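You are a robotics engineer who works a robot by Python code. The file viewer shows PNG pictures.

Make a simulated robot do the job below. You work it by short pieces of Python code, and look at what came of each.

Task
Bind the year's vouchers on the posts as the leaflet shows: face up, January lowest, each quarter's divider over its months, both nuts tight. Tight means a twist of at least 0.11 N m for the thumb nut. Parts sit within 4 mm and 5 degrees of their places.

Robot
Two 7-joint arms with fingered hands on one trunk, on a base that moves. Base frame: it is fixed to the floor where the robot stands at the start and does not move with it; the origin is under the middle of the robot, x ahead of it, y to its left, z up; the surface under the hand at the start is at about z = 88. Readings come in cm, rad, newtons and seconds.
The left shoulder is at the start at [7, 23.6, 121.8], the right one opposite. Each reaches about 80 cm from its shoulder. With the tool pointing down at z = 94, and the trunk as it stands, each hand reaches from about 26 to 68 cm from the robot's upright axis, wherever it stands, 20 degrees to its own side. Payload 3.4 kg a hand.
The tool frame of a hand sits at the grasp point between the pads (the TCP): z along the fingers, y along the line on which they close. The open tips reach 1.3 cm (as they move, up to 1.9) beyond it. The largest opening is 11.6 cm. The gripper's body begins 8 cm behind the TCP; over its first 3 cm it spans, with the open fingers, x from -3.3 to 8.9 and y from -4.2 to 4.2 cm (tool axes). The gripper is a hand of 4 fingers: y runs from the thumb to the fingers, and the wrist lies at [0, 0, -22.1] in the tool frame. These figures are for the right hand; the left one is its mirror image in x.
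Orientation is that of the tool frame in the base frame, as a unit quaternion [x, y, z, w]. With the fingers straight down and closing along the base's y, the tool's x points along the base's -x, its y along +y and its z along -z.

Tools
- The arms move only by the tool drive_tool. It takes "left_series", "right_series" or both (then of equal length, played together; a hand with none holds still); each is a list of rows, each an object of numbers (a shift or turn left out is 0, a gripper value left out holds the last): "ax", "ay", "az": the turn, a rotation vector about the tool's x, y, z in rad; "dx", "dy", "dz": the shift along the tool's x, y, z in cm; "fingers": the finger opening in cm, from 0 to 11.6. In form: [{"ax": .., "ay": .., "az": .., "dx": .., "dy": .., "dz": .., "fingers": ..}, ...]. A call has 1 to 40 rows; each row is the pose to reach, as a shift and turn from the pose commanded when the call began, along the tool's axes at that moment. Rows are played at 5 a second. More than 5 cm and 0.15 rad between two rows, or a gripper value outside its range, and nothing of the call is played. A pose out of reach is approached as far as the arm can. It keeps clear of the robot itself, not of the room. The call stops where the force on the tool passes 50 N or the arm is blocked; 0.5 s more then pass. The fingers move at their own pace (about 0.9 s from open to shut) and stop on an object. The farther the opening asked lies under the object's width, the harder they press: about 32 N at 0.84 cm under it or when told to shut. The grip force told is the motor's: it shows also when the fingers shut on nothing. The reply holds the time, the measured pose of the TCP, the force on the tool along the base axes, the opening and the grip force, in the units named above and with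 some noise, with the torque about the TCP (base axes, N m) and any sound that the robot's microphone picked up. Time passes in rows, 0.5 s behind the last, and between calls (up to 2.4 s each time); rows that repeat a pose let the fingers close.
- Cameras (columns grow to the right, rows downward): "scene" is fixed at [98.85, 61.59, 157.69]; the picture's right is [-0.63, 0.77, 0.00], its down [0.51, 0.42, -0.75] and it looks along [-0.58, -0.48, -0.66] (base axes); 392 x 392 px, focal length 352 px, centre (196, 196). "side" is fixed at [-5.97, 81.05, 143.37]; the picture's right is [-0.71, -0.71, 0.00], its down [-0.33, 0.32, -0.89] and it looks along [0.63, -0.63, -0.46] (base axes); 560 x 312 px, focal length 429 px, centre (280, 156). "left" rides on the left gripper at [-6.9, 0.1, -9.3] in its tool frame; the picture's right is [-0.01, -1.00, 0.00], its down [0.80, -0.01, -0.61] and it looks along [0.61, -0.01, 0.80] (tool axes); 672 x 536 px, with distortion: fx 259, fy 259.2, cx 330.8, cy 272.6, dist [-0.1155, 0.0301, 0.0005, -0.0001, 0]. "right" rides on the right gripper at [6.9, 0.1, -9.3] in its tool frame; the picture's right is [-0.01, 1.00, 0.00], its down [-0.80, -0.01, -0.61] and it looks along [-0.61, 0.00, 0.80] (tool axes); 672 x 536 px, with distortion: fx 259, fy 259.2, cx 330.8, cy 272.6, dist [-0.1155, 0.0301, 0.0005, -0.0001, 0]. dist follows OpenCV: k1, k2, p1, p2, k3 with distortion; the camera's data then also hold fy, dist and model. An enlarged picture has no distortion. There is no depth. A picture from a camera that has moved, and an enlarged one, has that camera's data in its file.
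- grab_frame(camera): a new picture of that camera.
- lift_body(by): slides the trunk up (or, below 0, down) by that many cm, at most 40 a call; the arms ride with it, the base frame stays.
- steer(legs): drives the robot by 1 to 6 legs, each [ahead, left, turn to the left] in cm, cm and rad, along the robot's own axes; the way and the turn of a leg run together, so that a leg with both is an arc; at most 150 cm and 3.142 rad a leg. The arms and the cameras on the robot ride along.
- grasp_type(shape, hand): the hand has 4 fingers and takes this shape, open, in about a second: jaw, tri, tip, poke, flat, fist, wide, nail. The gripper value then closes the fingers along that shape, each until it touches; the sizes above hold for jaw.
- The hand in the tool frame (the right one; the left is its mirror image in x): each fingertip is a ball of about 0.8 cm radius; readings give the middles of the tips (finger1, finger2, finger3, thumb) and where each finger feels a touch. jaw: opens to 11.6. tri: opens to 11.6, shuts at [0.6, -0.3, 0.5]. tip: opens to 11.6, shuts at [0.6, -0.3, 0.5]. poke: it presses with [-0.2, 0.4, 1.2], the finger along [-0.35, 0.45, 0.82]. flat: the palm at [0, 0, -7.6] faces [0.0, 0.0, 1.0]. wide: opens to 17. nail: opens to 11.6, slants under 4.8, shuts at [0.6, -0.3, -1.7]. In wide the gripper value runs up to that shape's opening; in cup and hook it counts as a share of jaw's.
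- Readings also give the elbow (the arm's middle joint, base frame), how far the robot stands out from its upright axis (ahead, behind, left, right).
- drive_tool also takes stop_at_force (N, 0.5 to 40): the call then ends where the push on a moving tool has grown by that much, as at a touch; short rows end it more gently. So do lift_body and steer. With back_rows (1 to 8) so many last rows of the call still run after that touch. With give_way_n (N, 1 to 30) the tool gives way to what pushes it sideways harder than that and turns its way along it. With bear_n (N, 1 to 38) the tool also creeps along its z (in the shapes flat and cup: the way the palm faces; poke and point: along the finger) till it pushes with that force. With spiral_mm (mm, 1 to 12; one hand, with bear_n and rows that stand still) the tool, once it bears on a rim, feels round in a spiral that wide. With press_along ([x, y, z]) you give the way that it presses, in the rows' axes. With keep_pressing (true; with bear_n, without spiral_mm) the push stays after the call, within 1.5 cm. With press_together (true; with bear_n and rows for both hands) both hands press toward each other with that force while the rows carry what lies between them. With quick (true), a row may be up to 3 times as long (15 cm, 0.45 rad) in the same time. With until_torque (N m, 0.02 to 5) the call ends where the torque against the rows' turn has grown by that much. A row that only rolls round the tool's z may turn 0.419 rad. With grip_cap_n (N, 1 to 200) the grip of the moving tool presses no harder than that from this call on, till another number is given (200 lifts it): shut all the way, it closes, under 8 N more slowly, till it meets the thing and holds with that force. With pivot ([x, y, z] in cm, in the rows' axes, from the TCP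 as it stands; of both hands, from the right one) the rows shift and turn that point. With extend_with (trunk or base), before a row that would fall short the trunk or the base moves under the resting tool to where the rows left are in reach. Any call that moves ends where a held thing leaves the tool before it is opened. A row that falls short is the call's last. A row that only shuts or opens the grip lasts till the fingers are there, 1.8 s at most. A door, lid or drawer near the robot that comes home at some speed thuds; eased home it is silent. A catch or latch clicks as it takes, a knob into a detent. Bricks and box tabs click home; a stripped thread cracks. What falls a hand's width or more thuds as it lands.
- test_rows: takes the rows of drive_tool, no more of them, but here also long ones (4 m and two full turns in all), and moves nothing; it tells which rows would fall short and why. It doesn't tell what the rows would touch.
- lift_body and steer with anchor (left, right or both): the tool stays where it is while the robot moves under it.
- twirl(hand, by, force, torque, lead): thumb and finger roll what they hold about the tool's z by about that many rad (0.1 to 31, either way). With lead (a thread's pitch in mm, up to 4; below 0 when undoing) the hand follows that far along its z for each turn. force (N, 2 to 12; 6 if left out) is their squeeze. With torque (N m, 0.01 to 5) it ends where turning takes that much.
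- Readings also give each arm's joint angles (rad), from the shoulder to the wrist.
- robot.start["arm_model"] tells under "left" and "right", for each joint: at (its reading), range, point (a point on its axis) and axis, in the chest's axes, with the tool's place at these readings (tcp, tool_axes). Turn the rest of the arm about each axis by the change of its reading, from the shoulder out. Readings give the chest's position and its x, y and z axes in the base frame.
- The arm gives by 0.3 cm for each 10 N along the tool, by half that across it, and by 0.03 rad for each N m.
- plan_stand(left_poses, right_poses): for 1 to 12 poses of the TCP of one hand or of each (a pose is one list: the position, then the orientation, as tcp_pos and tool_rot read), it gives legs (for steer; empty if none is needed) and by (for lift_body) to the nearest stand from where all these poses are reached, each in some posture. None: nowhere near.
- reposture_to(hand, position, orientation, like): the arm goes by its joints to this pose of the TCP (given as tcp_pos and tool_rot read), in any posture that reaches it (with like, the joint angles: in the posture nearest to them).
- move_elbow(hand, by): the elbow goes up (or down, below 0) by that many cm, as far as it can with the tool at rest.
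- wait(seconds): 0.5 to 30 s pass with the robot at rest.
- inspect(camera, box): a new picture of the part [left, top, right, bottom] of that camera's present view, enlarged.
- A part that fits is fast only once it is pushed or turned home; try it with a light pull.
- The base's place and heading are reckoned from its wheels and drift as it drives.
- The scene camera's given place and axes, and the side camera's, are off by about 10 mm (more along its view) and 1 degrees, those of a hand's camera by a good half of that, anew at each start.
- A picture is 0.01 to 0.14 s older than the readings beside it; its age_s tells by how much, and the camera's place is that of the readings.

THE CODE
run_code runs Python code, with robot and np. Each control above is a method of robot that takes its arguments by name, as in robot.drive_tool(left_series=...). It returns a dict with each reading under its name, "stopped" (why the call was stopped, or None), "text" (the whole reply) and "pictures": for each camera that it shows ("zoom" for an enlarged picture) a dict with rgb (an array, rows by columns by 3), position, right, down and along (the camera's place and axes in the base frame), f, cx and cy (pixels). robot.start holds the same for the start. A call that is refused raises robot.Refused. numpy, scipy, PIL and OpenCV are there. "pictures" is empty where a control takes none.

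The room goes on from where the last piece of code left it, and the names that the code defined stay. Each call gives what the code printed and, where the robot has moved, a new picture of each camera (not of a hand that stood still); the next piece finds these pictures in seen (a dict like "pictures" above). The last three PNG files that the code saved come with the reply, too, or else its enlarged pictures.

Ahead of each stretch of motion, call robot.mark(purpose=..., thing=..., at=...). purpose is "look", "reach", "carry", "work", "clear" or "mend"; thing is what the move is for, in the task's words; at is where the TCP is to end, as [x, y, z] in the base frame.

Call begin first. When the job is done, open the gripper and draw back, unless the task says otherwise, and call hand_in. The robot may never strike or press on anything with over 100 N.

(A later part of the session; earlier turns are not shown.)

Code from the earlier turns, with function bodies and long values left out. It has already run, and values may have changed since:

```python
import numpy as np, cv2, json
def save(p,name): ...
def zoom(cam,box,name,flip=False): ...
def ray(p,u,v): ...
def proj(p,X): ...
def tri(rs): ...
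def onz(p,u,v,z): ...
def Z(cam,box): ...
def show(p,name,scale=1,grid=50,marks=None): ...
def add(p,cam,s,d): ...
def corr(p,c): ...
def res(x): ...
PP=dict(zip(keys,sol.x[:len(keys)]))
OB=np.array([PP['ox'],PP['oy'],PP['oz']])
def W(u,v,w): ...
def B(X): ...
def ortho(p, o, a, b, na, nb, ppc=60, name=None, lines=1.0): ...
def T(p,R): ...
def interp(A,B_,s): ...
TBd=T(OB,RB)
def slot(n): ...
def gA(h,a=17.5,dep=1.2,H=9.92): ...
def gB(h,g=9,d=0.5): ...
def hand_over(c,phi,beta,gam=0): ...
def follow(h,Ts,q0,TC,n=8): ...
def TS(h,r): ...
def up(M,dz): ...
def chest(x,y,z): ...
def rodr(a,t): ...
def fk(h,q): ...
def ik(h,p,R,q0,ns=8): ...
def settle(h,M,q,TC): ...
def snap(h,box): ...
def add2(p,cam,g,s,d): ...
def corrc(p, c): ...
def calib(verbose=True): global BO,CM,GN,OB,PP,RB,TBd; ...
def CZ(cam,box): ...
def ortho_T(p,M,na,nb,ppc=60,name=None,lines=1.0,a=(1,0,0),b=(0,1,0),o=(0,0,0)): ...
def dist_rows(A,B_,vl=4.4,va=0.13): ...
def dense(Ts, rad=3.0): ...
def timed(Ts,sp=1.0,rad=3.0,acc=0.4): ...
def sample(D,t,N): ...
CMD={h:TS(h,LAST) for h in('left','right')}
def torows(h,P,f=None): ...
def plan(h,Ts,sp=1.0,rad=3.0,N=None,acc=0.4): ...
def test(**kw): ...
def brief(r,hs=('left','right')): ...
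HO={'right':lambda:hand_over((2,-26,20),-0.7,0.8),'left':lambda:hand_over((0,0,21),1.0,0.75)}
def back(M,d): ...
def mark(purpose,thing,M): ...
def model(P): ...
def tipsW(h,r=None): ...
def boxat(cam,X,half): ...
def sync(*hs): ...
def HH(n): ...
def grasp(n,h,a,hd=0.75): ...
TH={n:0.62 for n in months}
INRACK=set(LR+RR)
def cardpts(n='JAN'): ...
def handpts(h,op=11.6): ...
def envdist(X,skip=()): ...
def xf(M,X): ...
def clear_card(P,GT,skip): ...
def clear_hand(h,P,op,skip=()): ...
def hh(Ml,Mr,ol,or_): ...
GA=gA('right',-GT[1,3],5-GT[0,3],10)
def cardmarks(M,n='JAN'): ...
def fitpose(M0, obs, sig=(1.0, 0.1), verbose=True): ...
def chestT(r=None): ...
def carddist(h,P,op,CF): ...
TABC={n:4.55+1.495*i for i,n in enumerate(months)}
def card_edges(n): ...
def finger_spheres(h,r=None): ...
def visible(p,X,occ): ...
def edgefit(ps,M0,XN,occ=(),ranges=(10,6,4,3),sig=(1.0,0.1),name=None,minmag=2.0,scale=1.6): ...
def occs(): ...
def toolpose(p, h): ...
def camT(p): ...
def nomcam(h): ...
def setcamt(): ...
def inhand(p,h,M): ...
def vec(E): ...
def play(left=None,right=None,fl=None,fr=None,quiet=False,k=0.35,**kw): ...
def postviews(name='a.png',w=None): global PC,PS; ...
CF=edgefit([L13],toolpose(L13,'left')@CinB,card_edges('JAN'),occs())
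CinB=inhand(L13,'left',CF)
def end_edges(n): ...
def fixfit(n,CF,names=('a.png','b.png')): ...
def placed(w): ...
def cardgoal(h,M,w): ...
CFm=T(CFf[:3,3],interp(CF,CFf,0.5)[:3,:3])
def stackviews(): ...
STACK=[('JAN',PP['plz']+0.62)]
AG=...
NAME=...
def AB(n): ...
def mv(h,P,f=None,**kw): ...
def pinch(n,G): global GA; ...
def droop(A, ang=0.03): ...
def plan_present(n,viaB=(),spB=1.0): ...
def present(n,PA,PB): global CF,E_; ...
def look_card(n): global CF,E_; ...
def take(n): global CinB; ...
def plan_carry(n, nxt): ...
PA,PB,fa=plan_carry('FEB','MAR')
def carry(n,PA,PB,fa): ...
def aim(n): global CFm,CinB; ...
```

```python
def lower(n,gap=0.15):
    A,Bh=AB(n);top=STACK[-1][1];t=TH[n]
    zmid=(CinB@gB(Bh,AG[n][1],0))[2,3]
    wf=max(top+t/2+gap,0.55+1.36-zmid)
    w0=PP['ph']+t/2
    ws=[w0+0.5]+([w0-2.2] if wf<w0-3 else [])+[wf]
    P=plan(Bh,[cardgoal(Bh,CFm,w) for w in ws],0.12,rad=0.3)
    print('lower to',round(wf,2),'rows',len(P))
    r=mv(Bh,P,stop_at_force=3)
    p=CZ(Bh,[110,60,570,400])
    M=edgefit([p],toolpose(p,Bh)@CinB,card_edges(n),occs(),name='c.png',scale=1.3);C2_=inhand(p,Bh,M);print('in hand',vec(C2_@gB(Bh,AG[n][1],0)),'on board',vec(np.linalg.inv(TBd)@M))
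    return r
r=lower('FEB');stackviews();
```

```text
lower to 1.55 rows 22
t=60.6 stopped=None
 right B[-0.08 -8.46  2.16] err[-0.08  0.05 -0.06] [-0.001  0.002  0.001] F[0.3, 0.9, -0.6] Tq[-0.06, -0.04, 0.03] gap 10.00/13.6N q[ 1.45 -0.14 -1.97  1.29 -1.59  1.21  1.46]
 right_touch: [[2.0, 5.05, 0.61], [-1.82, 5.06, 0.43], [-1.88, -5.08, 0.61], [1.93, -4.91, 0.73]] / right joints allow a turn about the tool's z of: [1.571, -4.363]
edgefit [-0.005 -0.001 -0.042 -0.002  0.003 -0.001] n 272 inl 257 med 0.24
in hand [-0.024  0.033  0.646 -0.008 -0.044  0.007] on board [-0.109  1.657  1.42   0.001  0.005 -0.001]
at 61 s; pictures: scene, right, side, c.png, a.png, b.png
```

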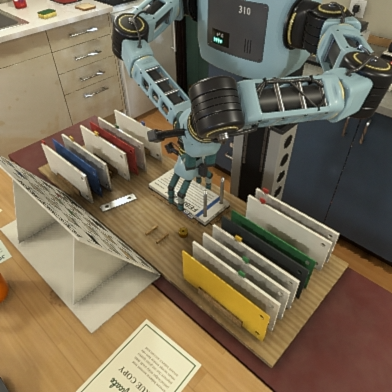

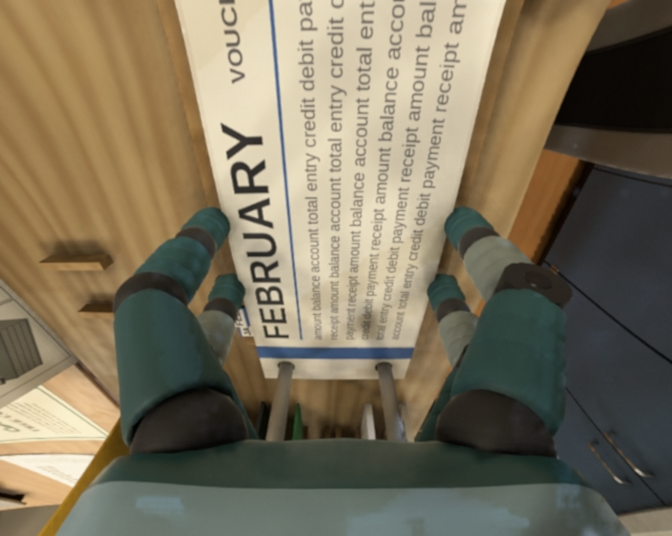

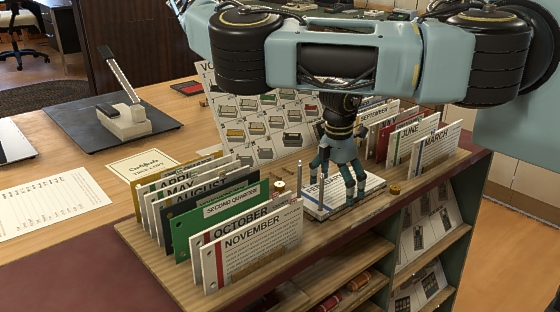

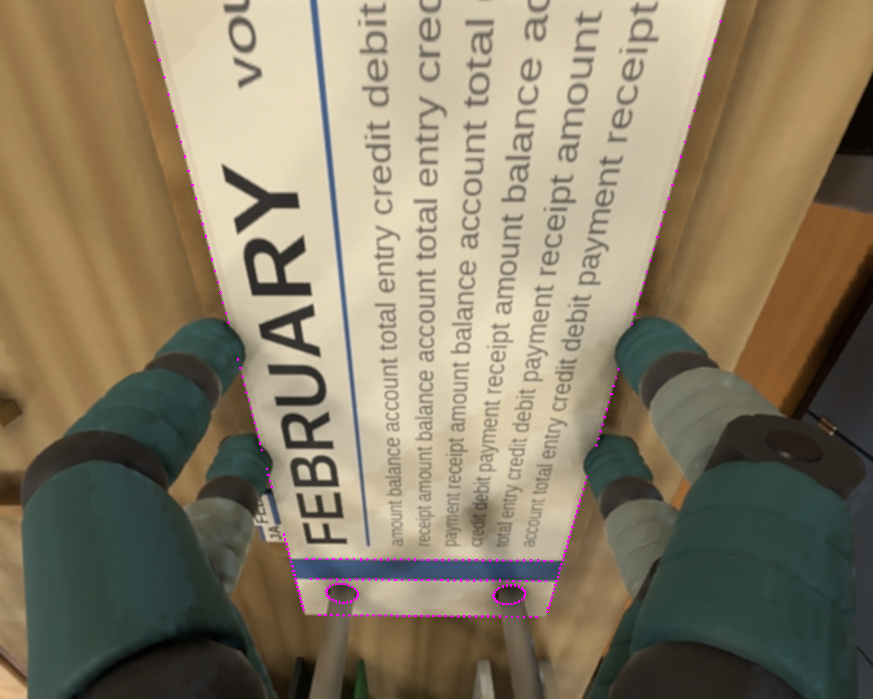

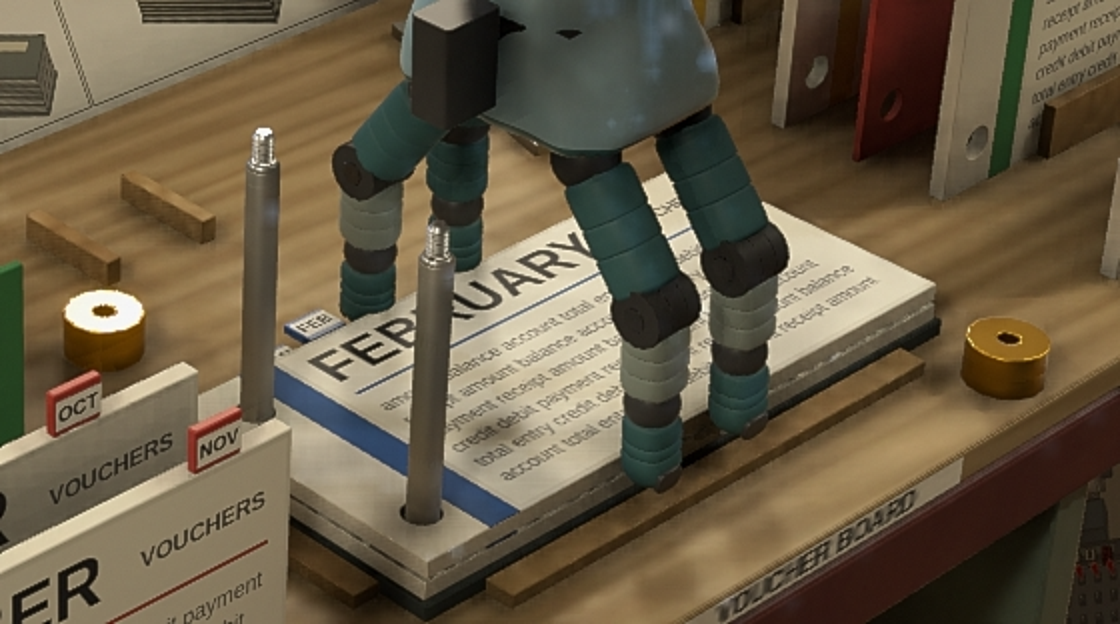

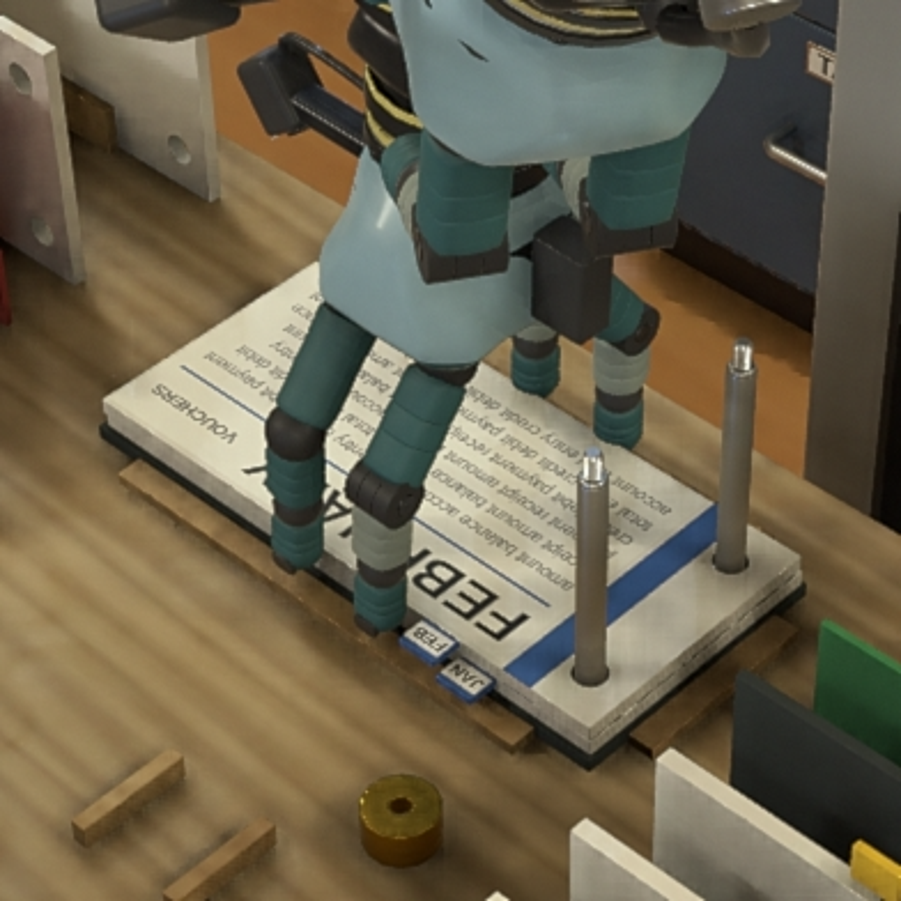

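```python
HO['right']=lambda:hand_over((3.5,-26.5,20),-0.7,0.8)
def release(n,nxt,op=1.3,hd=0.9):
    # B lets go, rises; if it is to pick the next card it goes on there
    A,Bh=AB(n)
    a=CMD[Bh].copy();a[2,3]=max(OB[2]+15.0,a[2,3]+4)
    mark('clear',NAME[n],a)
    r=mv(Bh,[CMD[Bh]]*2,11.5,quiet=True);assert not r['stopped']
    STACK.append((n,STACK[-1][1]+TH[n]))
    if nxt and AB(nxt)[0]==Bh:
        G=grasp(nxt,Bh,AG[nxt][0],hd);mark('reach',NAME[nxt],G)
        b=G.copy();b[2,3]=a[2,3]
        P=plan(Bh,[a,b,up(G,2.6)],[0.9,1,0.5],rad=[0,3.5,2.5,0])
        k=next(i for i,M in enumerate(P) if M[2,3]>CMD[Bh][2,3]+2.5)+1
        m=max(min(6,len(P)-k-2),1);f=[11.5]*k+list(np.linspace(11.5,op,m+1)[1:])+[op]*(len(P)-k-m)
        print(len(P),test(**{Bh:P}).split('\n')[0],np.array([clear_hand(Bh,[M],o)[0] for M,o in zip(P,f)]).round(1))
        r=mv(Bh,P,f);assert not r['stopped']
        rackview(nxt)
def rackview(n):
    A=AB(n)[0];p=CZ(A,[230,60,440,450]);show(p,'c.png',1.3,50,cardmarks(slot(n),n))
release('FEB','MAR');stackviews();
```

```text
15 every row is in reach [4.  4.8 5.4 6.1 9.8 8.7 4.9 2.9 2.8 2.6 2.6 2.7 2.6 1.1 0.4]
t=66.4 stopped=None
 right B[ -6.53 -46.25  11.85] err[-0.03  0.07 -0.24] [-0.001 -0.001 -0.002] F[-0.2, 0.0, 0.8] Tq[0.0, 0.02, -0.03] gap 1.39/0.1N q[ 1.82  1.44 -2.07  2.38 -1.74  1.37  0.95]
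 right joints allow a turn about the tool's z of: [1.92, -3.84]
at 66 s; pictures: scene, right, side, c.png, a.png, b.png
```

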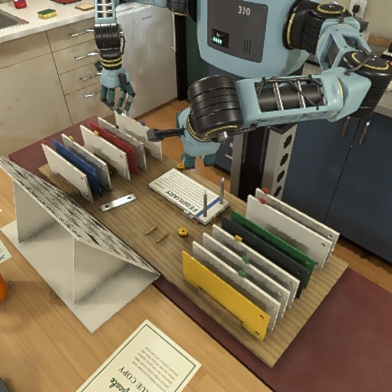

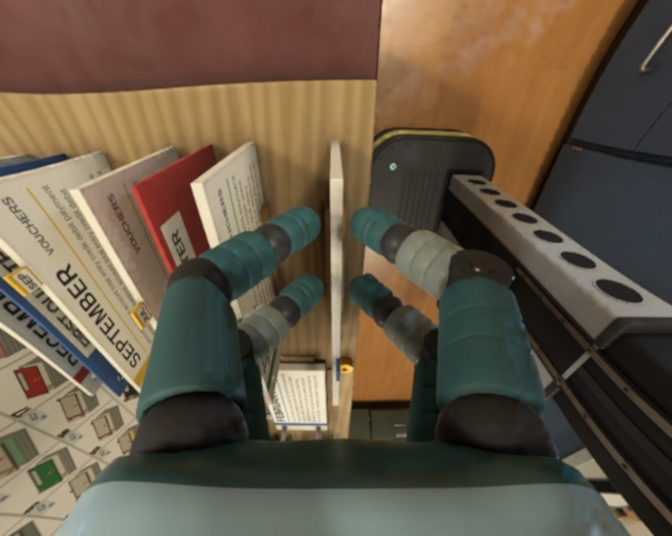

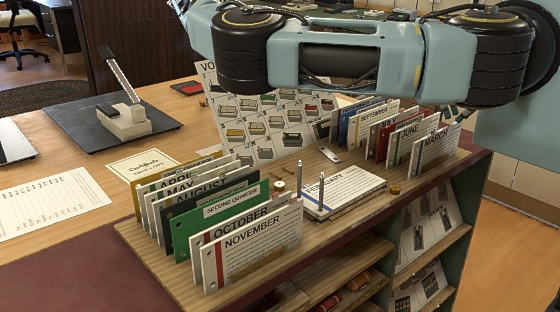

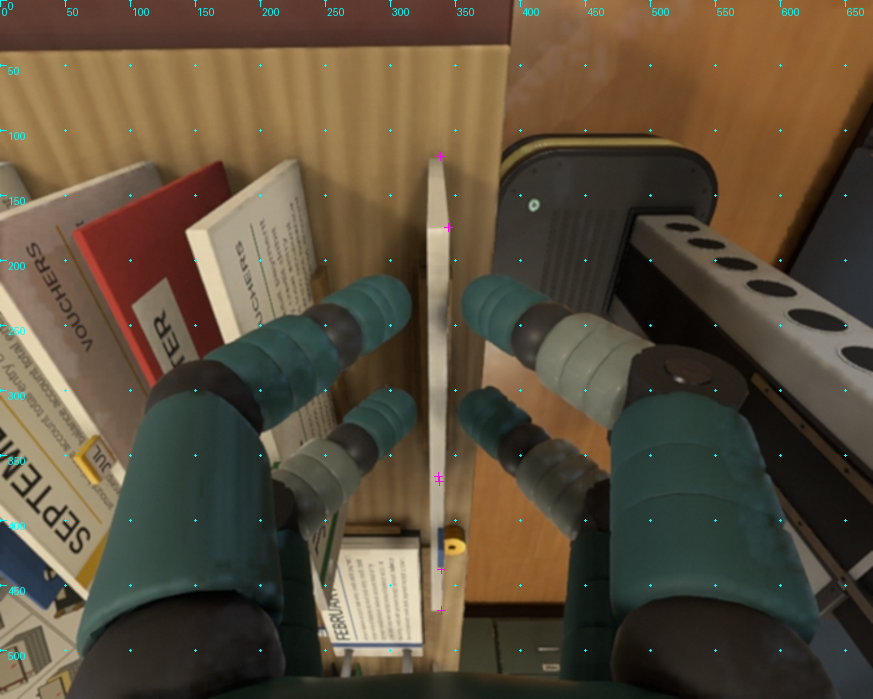

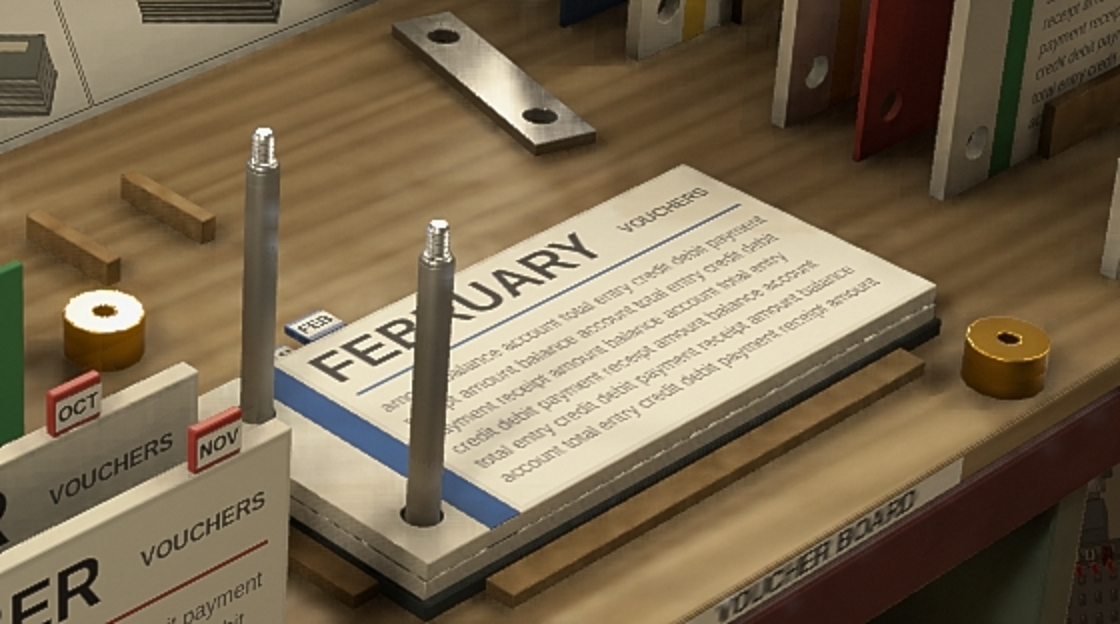

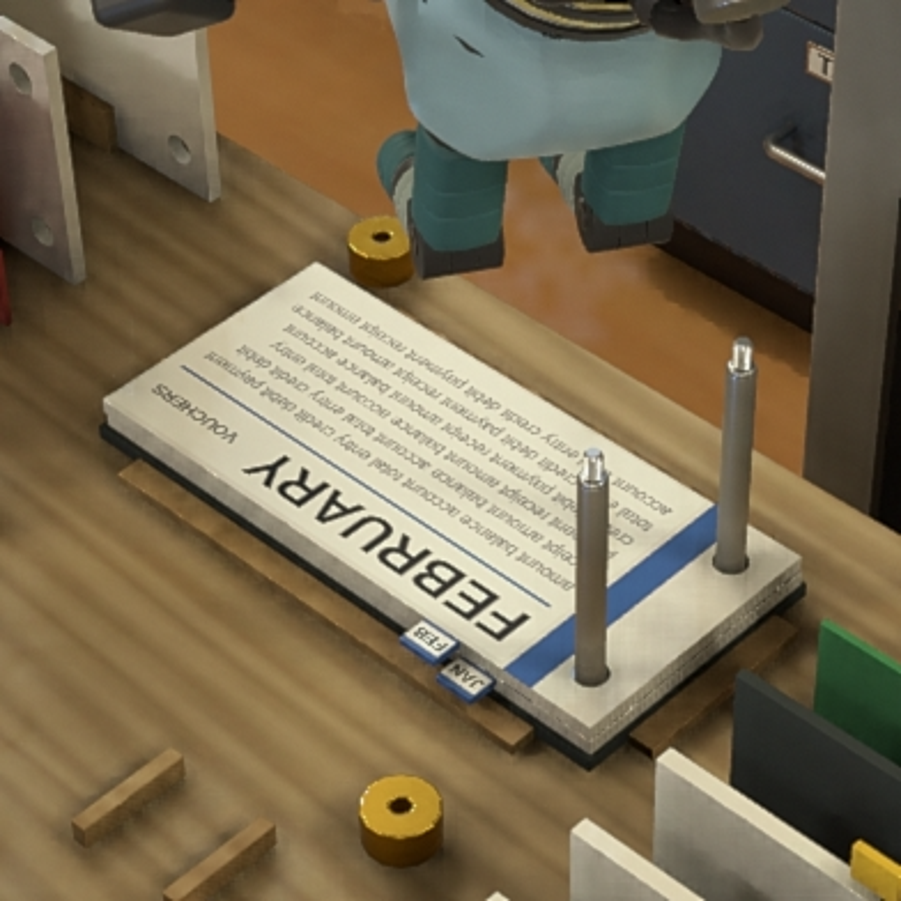

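```python
def top_edges(n):
    t=TH[n]/2;H=5.0;e=0.0;L=22.0
    if n=='COV': H=5.18;e=0.2;L=22.15
    X=[];N=[]
    for s in np.arange(0.5,21.6,0.4):
        if not(n in TABC and abs(s-TABC[n])<1.1): X.append((H,-s,t));N.append((1,0,0))
        X.append((-H,-s,t));N.append((-1,0,0))
    for s in np.arange(-4.6,4.61,0.3):
        X.append((s,e,t));N.append((0,1,0));X.append((s,-L,t));N.append((0,1,0))
        if n in TABC:
            for v in(2.4,3.6): X.append((s,-v,t));N.append((0,1,0))
    return np.array(X),np.array(N,float)
REC={}
def stackcheck():
    n,top=STACK[-1];a,b=stackviews()
    M=edgefit([a,b],placed(top-TH[n]/2),top_edges(n),occs(),ranges=(4,3,2),sig=(0.3,0.02))
    Mb=np.linalg.inv(TBd)@M;c=xf(Mb,np.array([[0,-11,TH[n]/2]]))[0]-[0,-9.5,0]
    REC[n]=(c,vec(Mb)[3:]);print(n,'centre off',c.round(2),'expected top',round(top,2),'rot',vec(Mb)[3:])
stackcheck()
pinch('MAR',up(CMD['right'],-2.6))
PA,PB=plan_present('MAR')
```

```text
edgefit [-0.032  0.031  0.024  0.001  0.001  0.001] n 427 inl 407 med 0.01
FEB centre off [-0.02  0.03  1.73] expected top 1.71 rot [0.001 0.001 0.001]
t=69.5 stopped=None
 right B[ -6.5  -46.42   9.36] err[-0.01 -0.07 -0.04] [-0.001 -0.001 -0.001] F[0.0, -0.1, 0.1] Tq[-0.02, 0.01, 0.0] gap 0.49/24.6N q[ 1.75  1.42 -2.1   2.35 -1.8   1.31  0.96]
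 right_touch: [[1.94, 0.3, 0.38], [-1.99, 0.28, 0.44], [-1.93, -0.32, 0.5], [1.91, -0.37, 0.24]] / right joints allow a turn about the tool's z of: [1.92, -3.84]
grip in card [  4.398 -18.851   0.005]
21 card/env 4.4 B/env 5.8 B/card 1.3 hands 1.6
every row is in reach
at 70 s; pictures: scene, right, side, a.png, b.png
```

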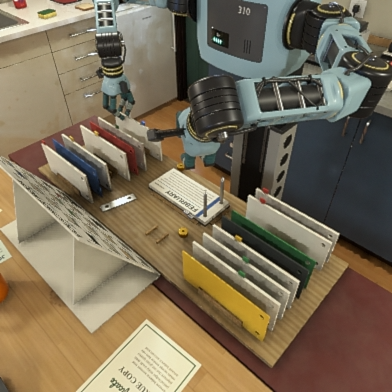

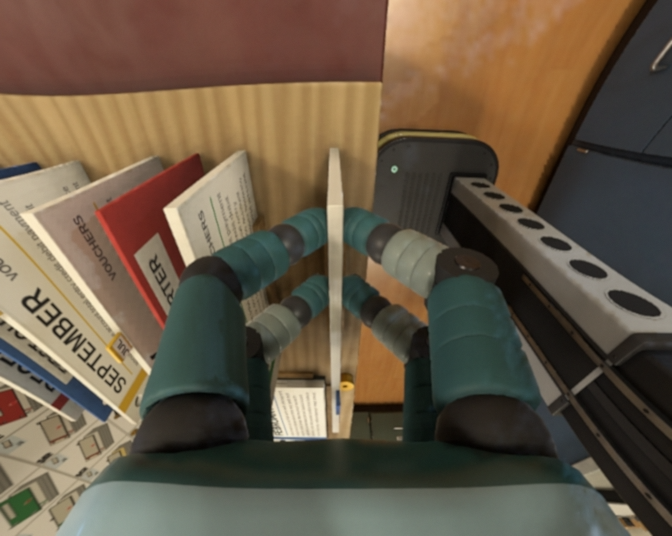

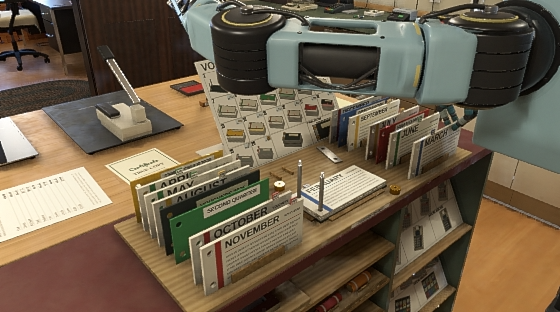

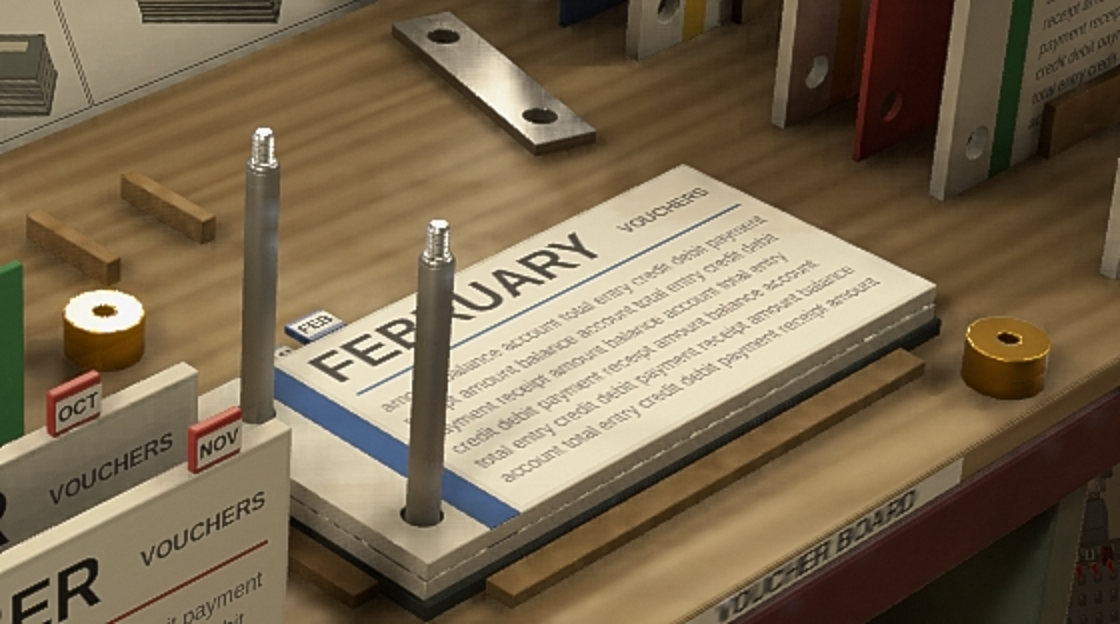

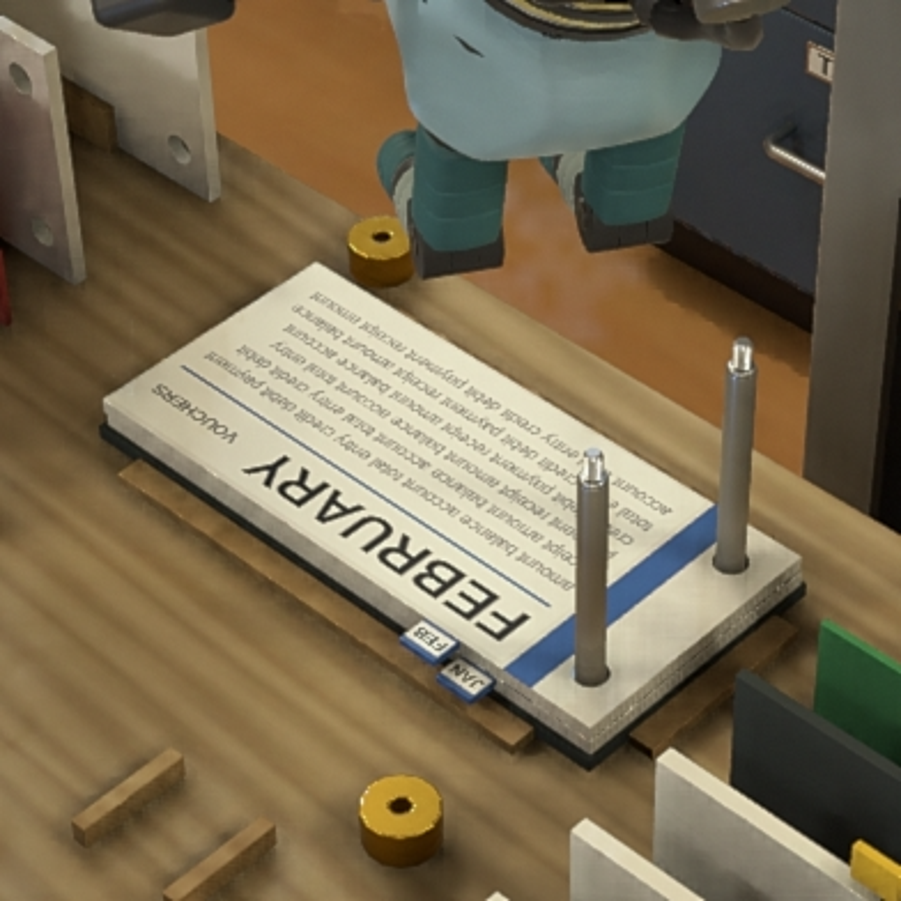

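```python
present('MAR',PA,PB)
```

```text
t=74.9 stopped=None
 left B[  1.78 -26.01  21.54] err[ 0.04 -0.07 -0.12] [ 0.002 -0.    -0.002] F[0.3, -0.1, 0.9] Tq[0.02, 0.02, -0.04] gap 11.59/0.0N q[ 1.57  0.44 -1.69  2.23  0.73 -1.17  1.3 ]
 right B[  0.87 -34.72  23.19] err[ 0.08 -0.11  0.12] [0.005 0.    0.002] F[0.6, 0.2, -0.7] Tq[-0.07, 0.01, -0.02] gap 0.47/25.3N q[ 1.79  0.85 -1.93  1.54 -0.64  1.6   1.28]
 right_touch: [[1.91, 0.37, 0.37], [-1.84, 0.31, 0.44], [-1.86, -0.27, 0.42], [1.97, -0.3, 0.26]] / left joints allow a turn about the tool's z of: [4.538, -2.793] / right joints allow a turn about the tool's z of: [1.92, -4.538]
edgefit [-0.581 -0.05   0.185  0.001 -0.001  0.027] n 273 inl 242 med 0.25
move in [-0.046 -0.191  2.168 -0.     0.002 -0.027]
at 75 s; pictures: scene, right, left, side, a.png
```

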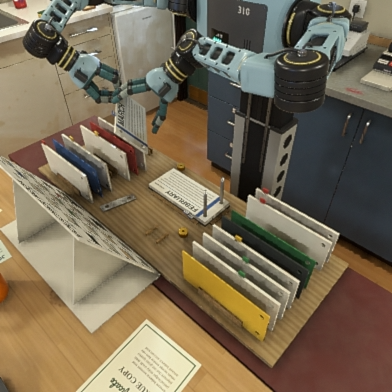

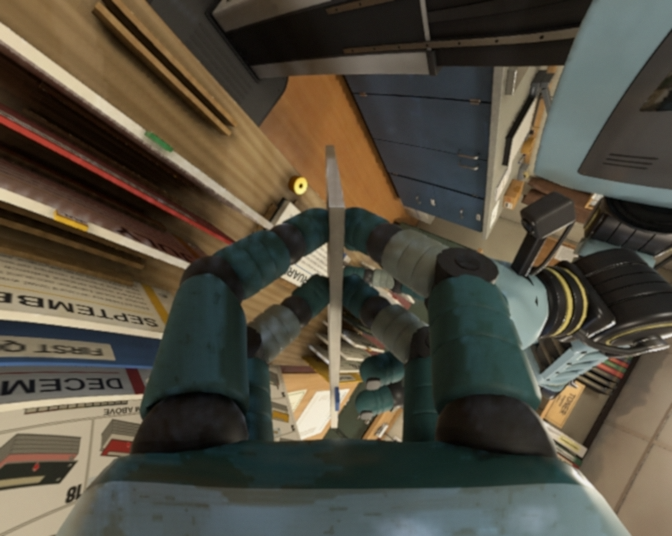

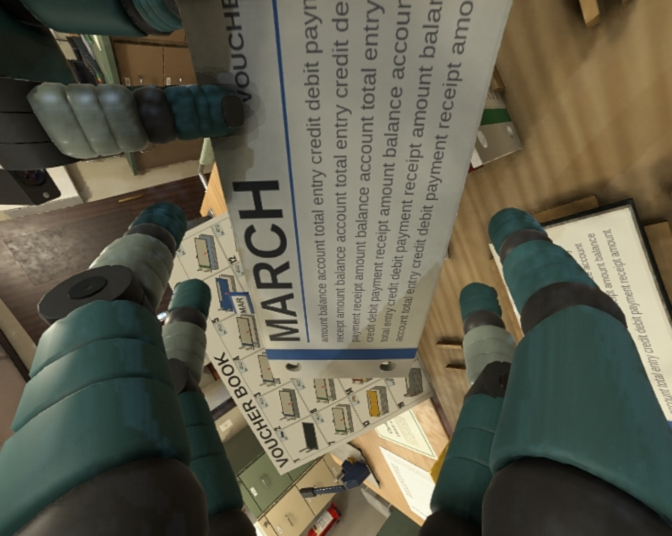

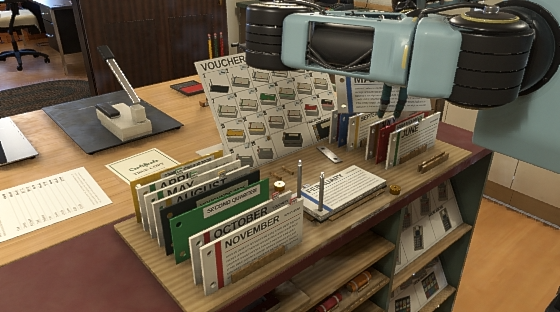

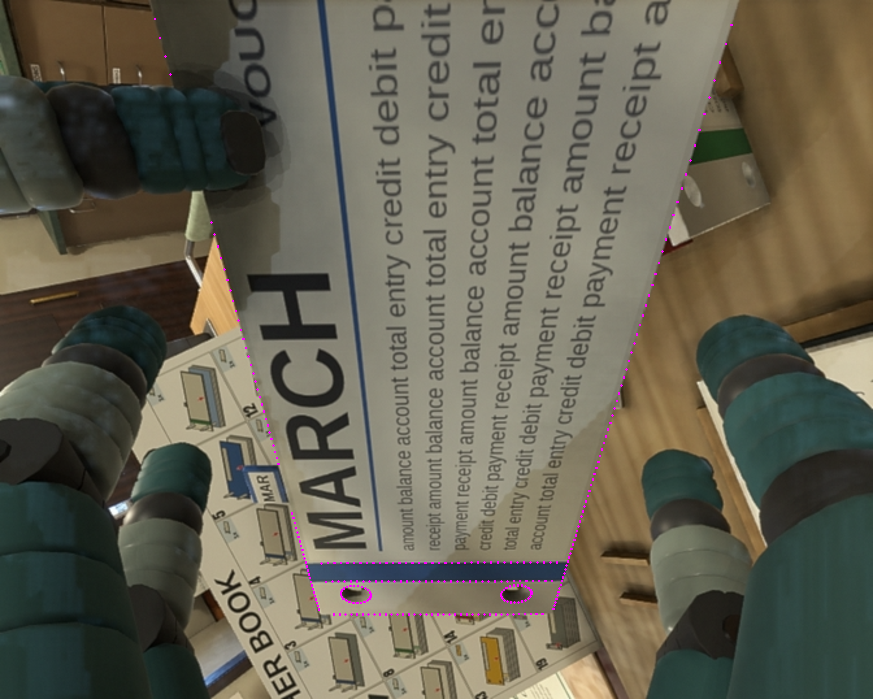

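```python
def letgo(n,op=2.2):
    A,Bh=AB(n);global CinB
    mark('clear',NAME[n],back(CMD[A],6))
    r=mv(A,[CMD[A]]*2,op,quiet=True);print(r['stopped'],r[A+'_finger_gap'],r.get(Bh+'_touch'),r[Bh+'_ft_force'])
    p=CZ(Bh,[110,60,570,400])
    M=edgefit([p],toolpose(p,Bh)@CinB,card_edges(n),occs(),name='a.png',scale=1.3)
    CinB=inhand(p,Bh,M);print('in hand after letting go',vec(CinB@gB(Bh,AG[n][1],0)))
def plan_carry(n,nxt,op=1.3,hd=0.9):
    A,Bh=AB(n);GT=np.linalg.inv(CinB);tgt=placed(PP['ph']+TH[n]/2+1.0)
    wa=[back(CMD[A],6)];spa=[0.7]
    if nxt and AB(nxt)[0]==A:
        G=grasp(nxt,A,AG[nxt][0],hd);wa+=[up(G,8),up(G,2.6)];spa+=[1,0.5]
    PA=plan(A,wa,spa,rad=3)
    PB=[CMD[Bh]]*3+plan(Bh,[up(tgt,4)@GT,tgt@GT],[1,0.5],rad=3)
    N=max(len(PA),len(PB));PA+=[PA[-1]]*(N-len(PA));PB+=[PB[-1]]*(N-len(PB))
    fa=None if len(wa)==1 else [None]*5+[op]*(N-5)
    print(N,'card/env',clear_card(PB,GT,[]).min().round(1),'B/env',clear_hand(Bh,PB,10).min().round(1),'A/env',clear_hand(A,PA,1.5).min().round(1),
      'A/card',np.array([carddist(A,[Ma],2.2,Mb@CinB)[0] for Ma,Mb in zip(PA,PB)]).round(1),
      'hands',min((hh(Ma,Mb,3,10) if A=='left' else hh(Mb,Ma,10,3)) for Ma,Mb in zip(PA,PB)).round(1))
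    print(test(**{A:PA,Bh:PB}).split('\n')[0])
    return PA,PB,fa
take('MAR');letgo('MAR')
PA,PB,fa=plan_carry('MAR','Q1',1.2)
```

```text
t=77.2 stopped=None
 left B[  2.73 -26.79  20.01] err[-0.08  0.12  0.04] [ 0.008  0.    -0.002] F[0.0, 0.3, -0.6] Tq[0.04, -0.01, -0.01] gap 9.89/14.7N q[ 1.54  0.4  -1.7   2.17  0.7  -1.16  1.31]
 left_touch: [[-1.87, 4.97, 0.32], [1.9, 5.06, 0.37], [1.83, -5.01, 0.28], [-1.91, -5.0, 0.25]] / right_touch: [[1.93, 0.22, 0.44], [-1.86, 0.24, 0.36], [-1.88, -0.31, 0.39], [1.89, -0.34, 0.34]] / left joints allow a turn about the tool's z of: [3.84, -2.793]
[[-1.87, 4.97, 0.32], [1.9, 5.06, 0.37], [1.83, -5.01, 0.28], [-1.91, -5.0, 0.25]]
edgefit [ 0.076 -0.008 -0.246 -0.007 -0.002 -0.   ] n 269 inl 234 med 0.26
in hand [-0.008  0.074  0.263 -0.002 -0.007  0.   ]
None 2.35 [[-1.87, 5.01, 0.3], [1.91, 5.06, 0.45], [1.93, -4.97, 0.4], [-1.93, -5.0, 0.32]] [-0.6, -0.6, 0.3]
edgefit [-0.017 -0.007 -0.068 -0.005 -0.     0.   ] n 264 inl 232 med 0.26
in hand after letting go [-0.014  0.059  0.273 -0.002 -0.012  0.   ]
15 card/env 1.8 B/env 4.0 A/env 0.7 A/card [ 0.6  1.9  3.7  4.6  5.8  7.5  9.2 11.2 13.5 16.  18.4 20.5 21.6 22.  22.1] hands 1.8
every row is in reach
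at 79 s; pictures: scene, right, left, side, a.png
```

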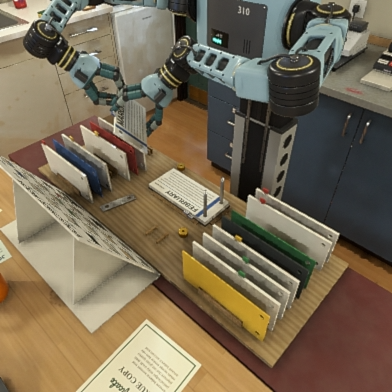

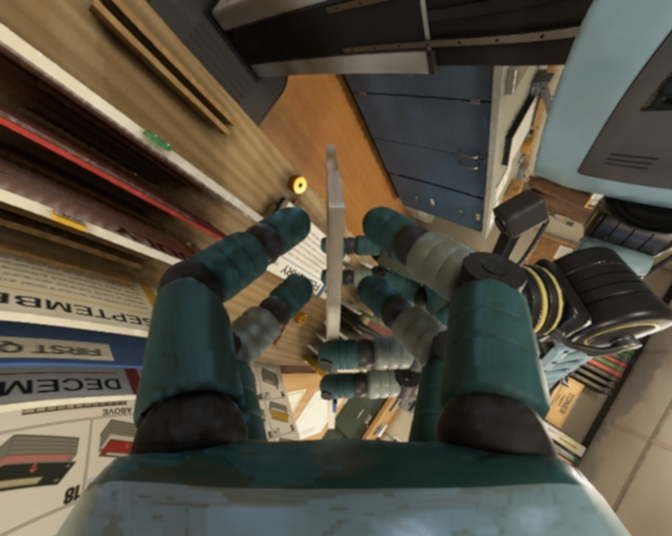

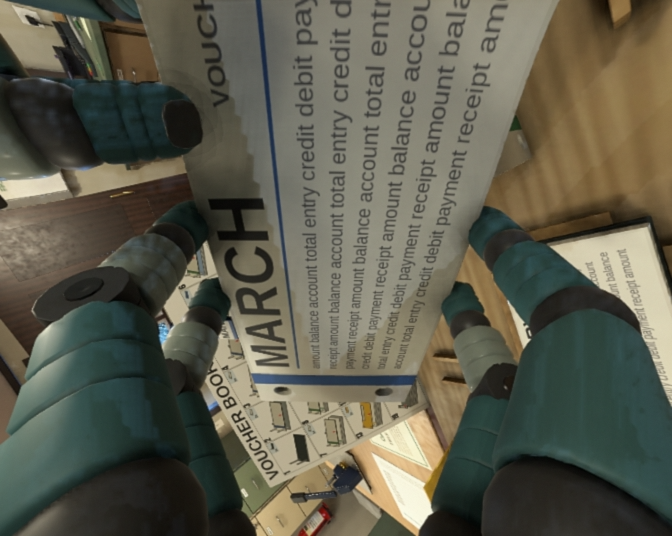

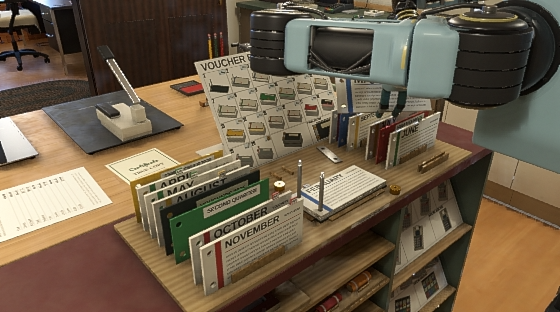

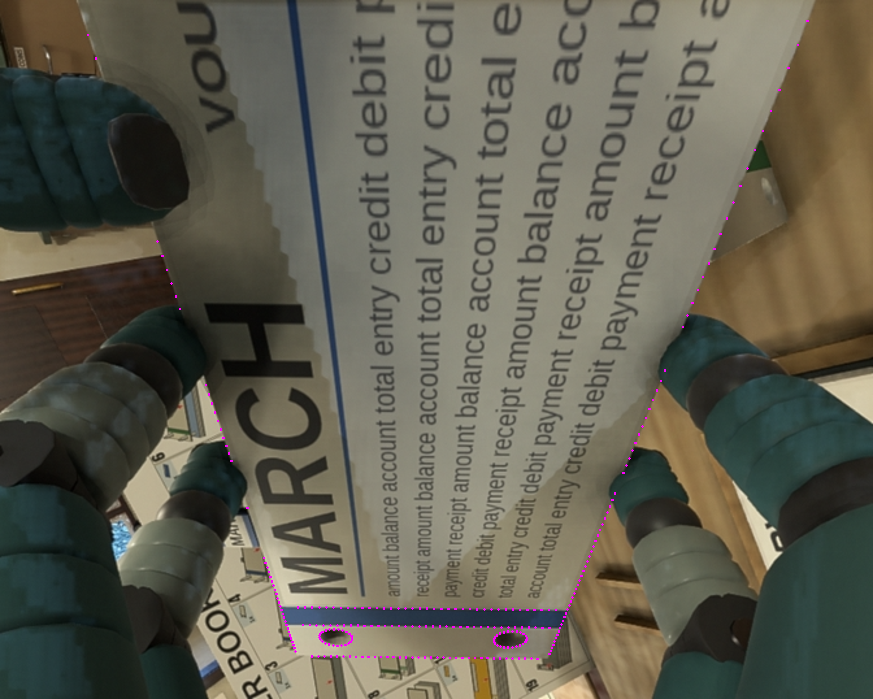

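```python
carry('MAR',PA,PB,fa);rackview('Q1')
```

```text
t=82.7 stopped=None
 left B[-0.17 -9.94 12.23] err[-0.11  0.15 -0.18] [-0.007  0.001  0.002] F[-0.4, 0.0, -0.4] Tq[0.0, 0.01, -0.03] gap 9.91/14.1N q[ 1.47  0.62 -1.66  2.    1.43 -1.48  1.39]
 right B[ 16.55 -43.93  12.11] err[-0.03  0.2   0.02] [0.001 0.004 0.   ] F[0.6, 0.1, -0.2] Tq[0.0, 0.0, 0.03] gap 1.29/0.2N q[ 1.72  0.69 -2.01  1.31 -1.36  1.27  0.56]
 left_touch: [[-1.87, 5.02, 0.36], [1.96, 4.94, 0.42], [1.93, -4.96, 0.43], [-1.89, -5.01, 0.31]] / left joints allow a turn about the tool's z of: [4.363, -1.571] / right joints allow a turn about the tool's z of: [2.443, -3.491]
edgefit [ 0.029 -0.023 -0.014 -0.     0.001 -0.   ] n 281 inl 263 med 0.24
in hand [-0.038  0.086  0.284 -0.001 -0.012  0.   ]
by hand camera [-0.066  1.489 11.812 -0.006  0.001  0.002] by command [-0.017  1.529 12.031 -0.003  0.001  0.   ]
edgefit [-0.129 -0.039 -0.04   0.    -0.001  0.001] n 392 inl 305 med 0.29
holes in board frame [[-3.467, -0.038, 11.89], [3.133, -0.024, 11.889]] rot [-0.004  0.     0.002]
at 83 s; pictures: scene, right, left, side, b.png, c.png
```

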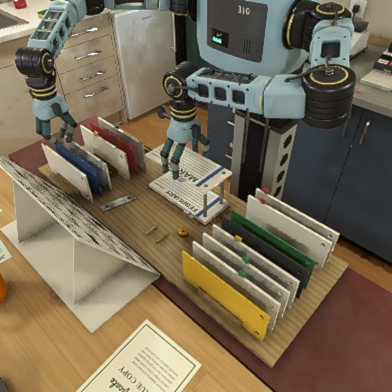

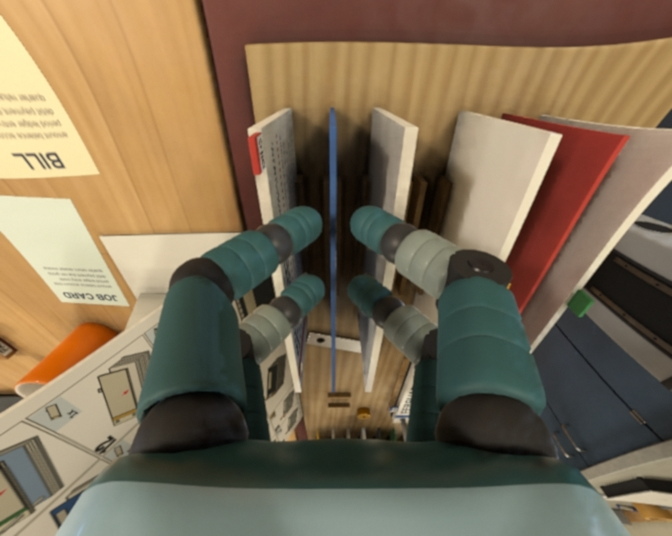

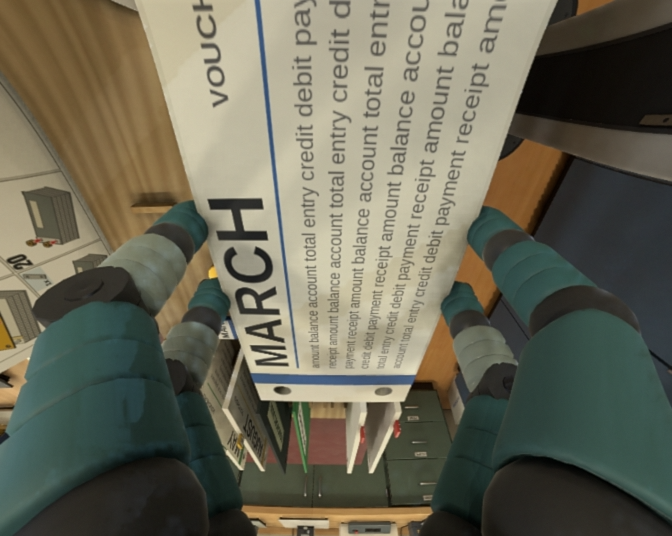

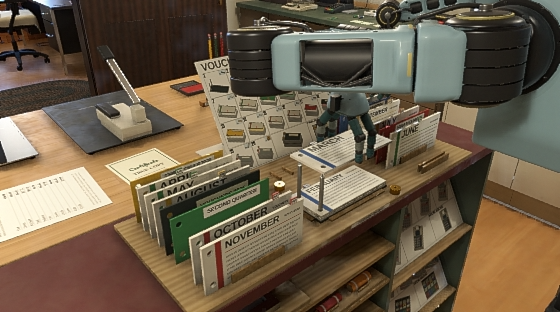

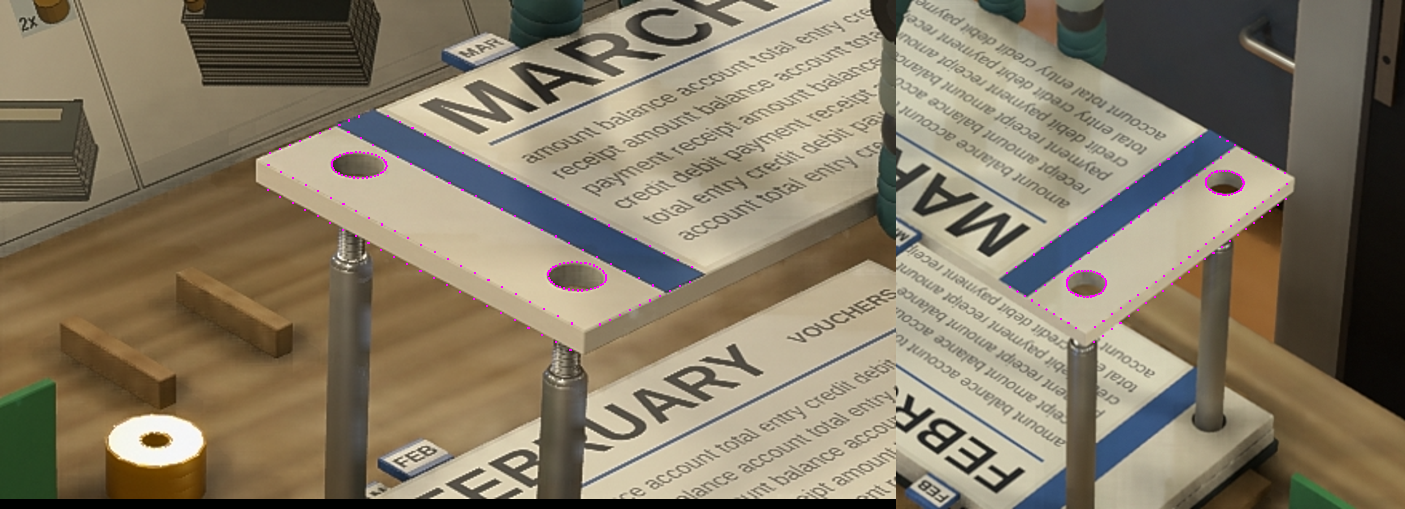

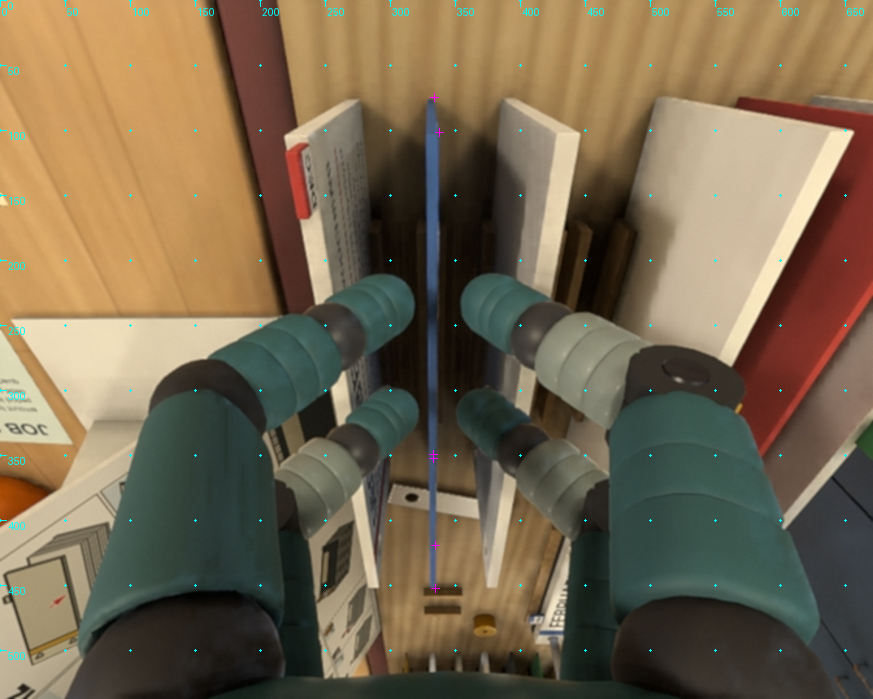

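```python
def rackfit(n,hd=0.9):
    A=AB(n)[0];p=CZ(A,[230,60,440,450]);t=TH[n]/2
    Ft=slot(n)@T([HH(n)/2,0,0],np.array([[0,0,-1],[0,1,0],[1,0,0]]).T)
    X=[];N=[]
    for s in np.arange(1,21.8,0.25):
        if n in TABC and -1.2<s-TABC[n]<0.9: continue
        for sg in(-1,1): X.append((sg*t,-s,0));N.append((1,0,0))
    F=edgefit([p],Ft,(np.array(X),np.array(N,float)),occs(),ranges=(4,3,2),sig=(0.15,0.003),name='c.png',scale=1.2)
    c=xf(inhand(p,A,F),np.array([[0,-AG[n][0],0]]))[0];print('top edge in tool frame',c.round(2))
    zc=(np.linalg.inv(CMD[A])@np.r_[xf(Ft,np.array([[0,-AG[n][0],0]]))[0],1])[:3];print(' by command',zc.round(2))
    return CMD[A]@T([0,c[1],(c[2]+zc[2])/2+hd-0.42],np.eye(3))
r=lower('MAR')
G=rackfit('Q1')
```

```text
lower to 2.17 rows 19
t=87.1 stopped=None
 left B[ 0.05 -9.88  2.42] err[-0.01  0.13 -0.17] [0.005 0.002 0.006] F[-0.7, -1.2, -0.4] Tq[0.03, -0.04, 0.04] gap 9.92/14.1N q[ 1.32  0.56 -1.78  1.86  1.25 -1.32  1.37]
 left_touch: [[-1.87, 4.98, 0.34], [1.87, 5.04, 0.41], [1.9, -4.98, 0.41], [-1.94, -5.02, 0.34]] / left joints allow a turn about the tool's z of: [4.363, -1.745]
edgefit [-0.027  0.016  0.115  0.01  -0.001  0.002] n 270 inl 250 med 0.22
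in hand [-0.021  0.081  0.284 -0.002 -0.002 -0.002] on board [0.113 1.575 2.398 0.019 0.001 0.004]
edgefit [-0.029 -0.     0.408 -0.     0.     0.001] n 168 inl 160 med 0.24
top edge in tool frame [ 0.03 -0.1   1.69]
 by command [ 0.07 -0.01  2.13]
at 87 s; pictures: scene, left, side, c.png
```

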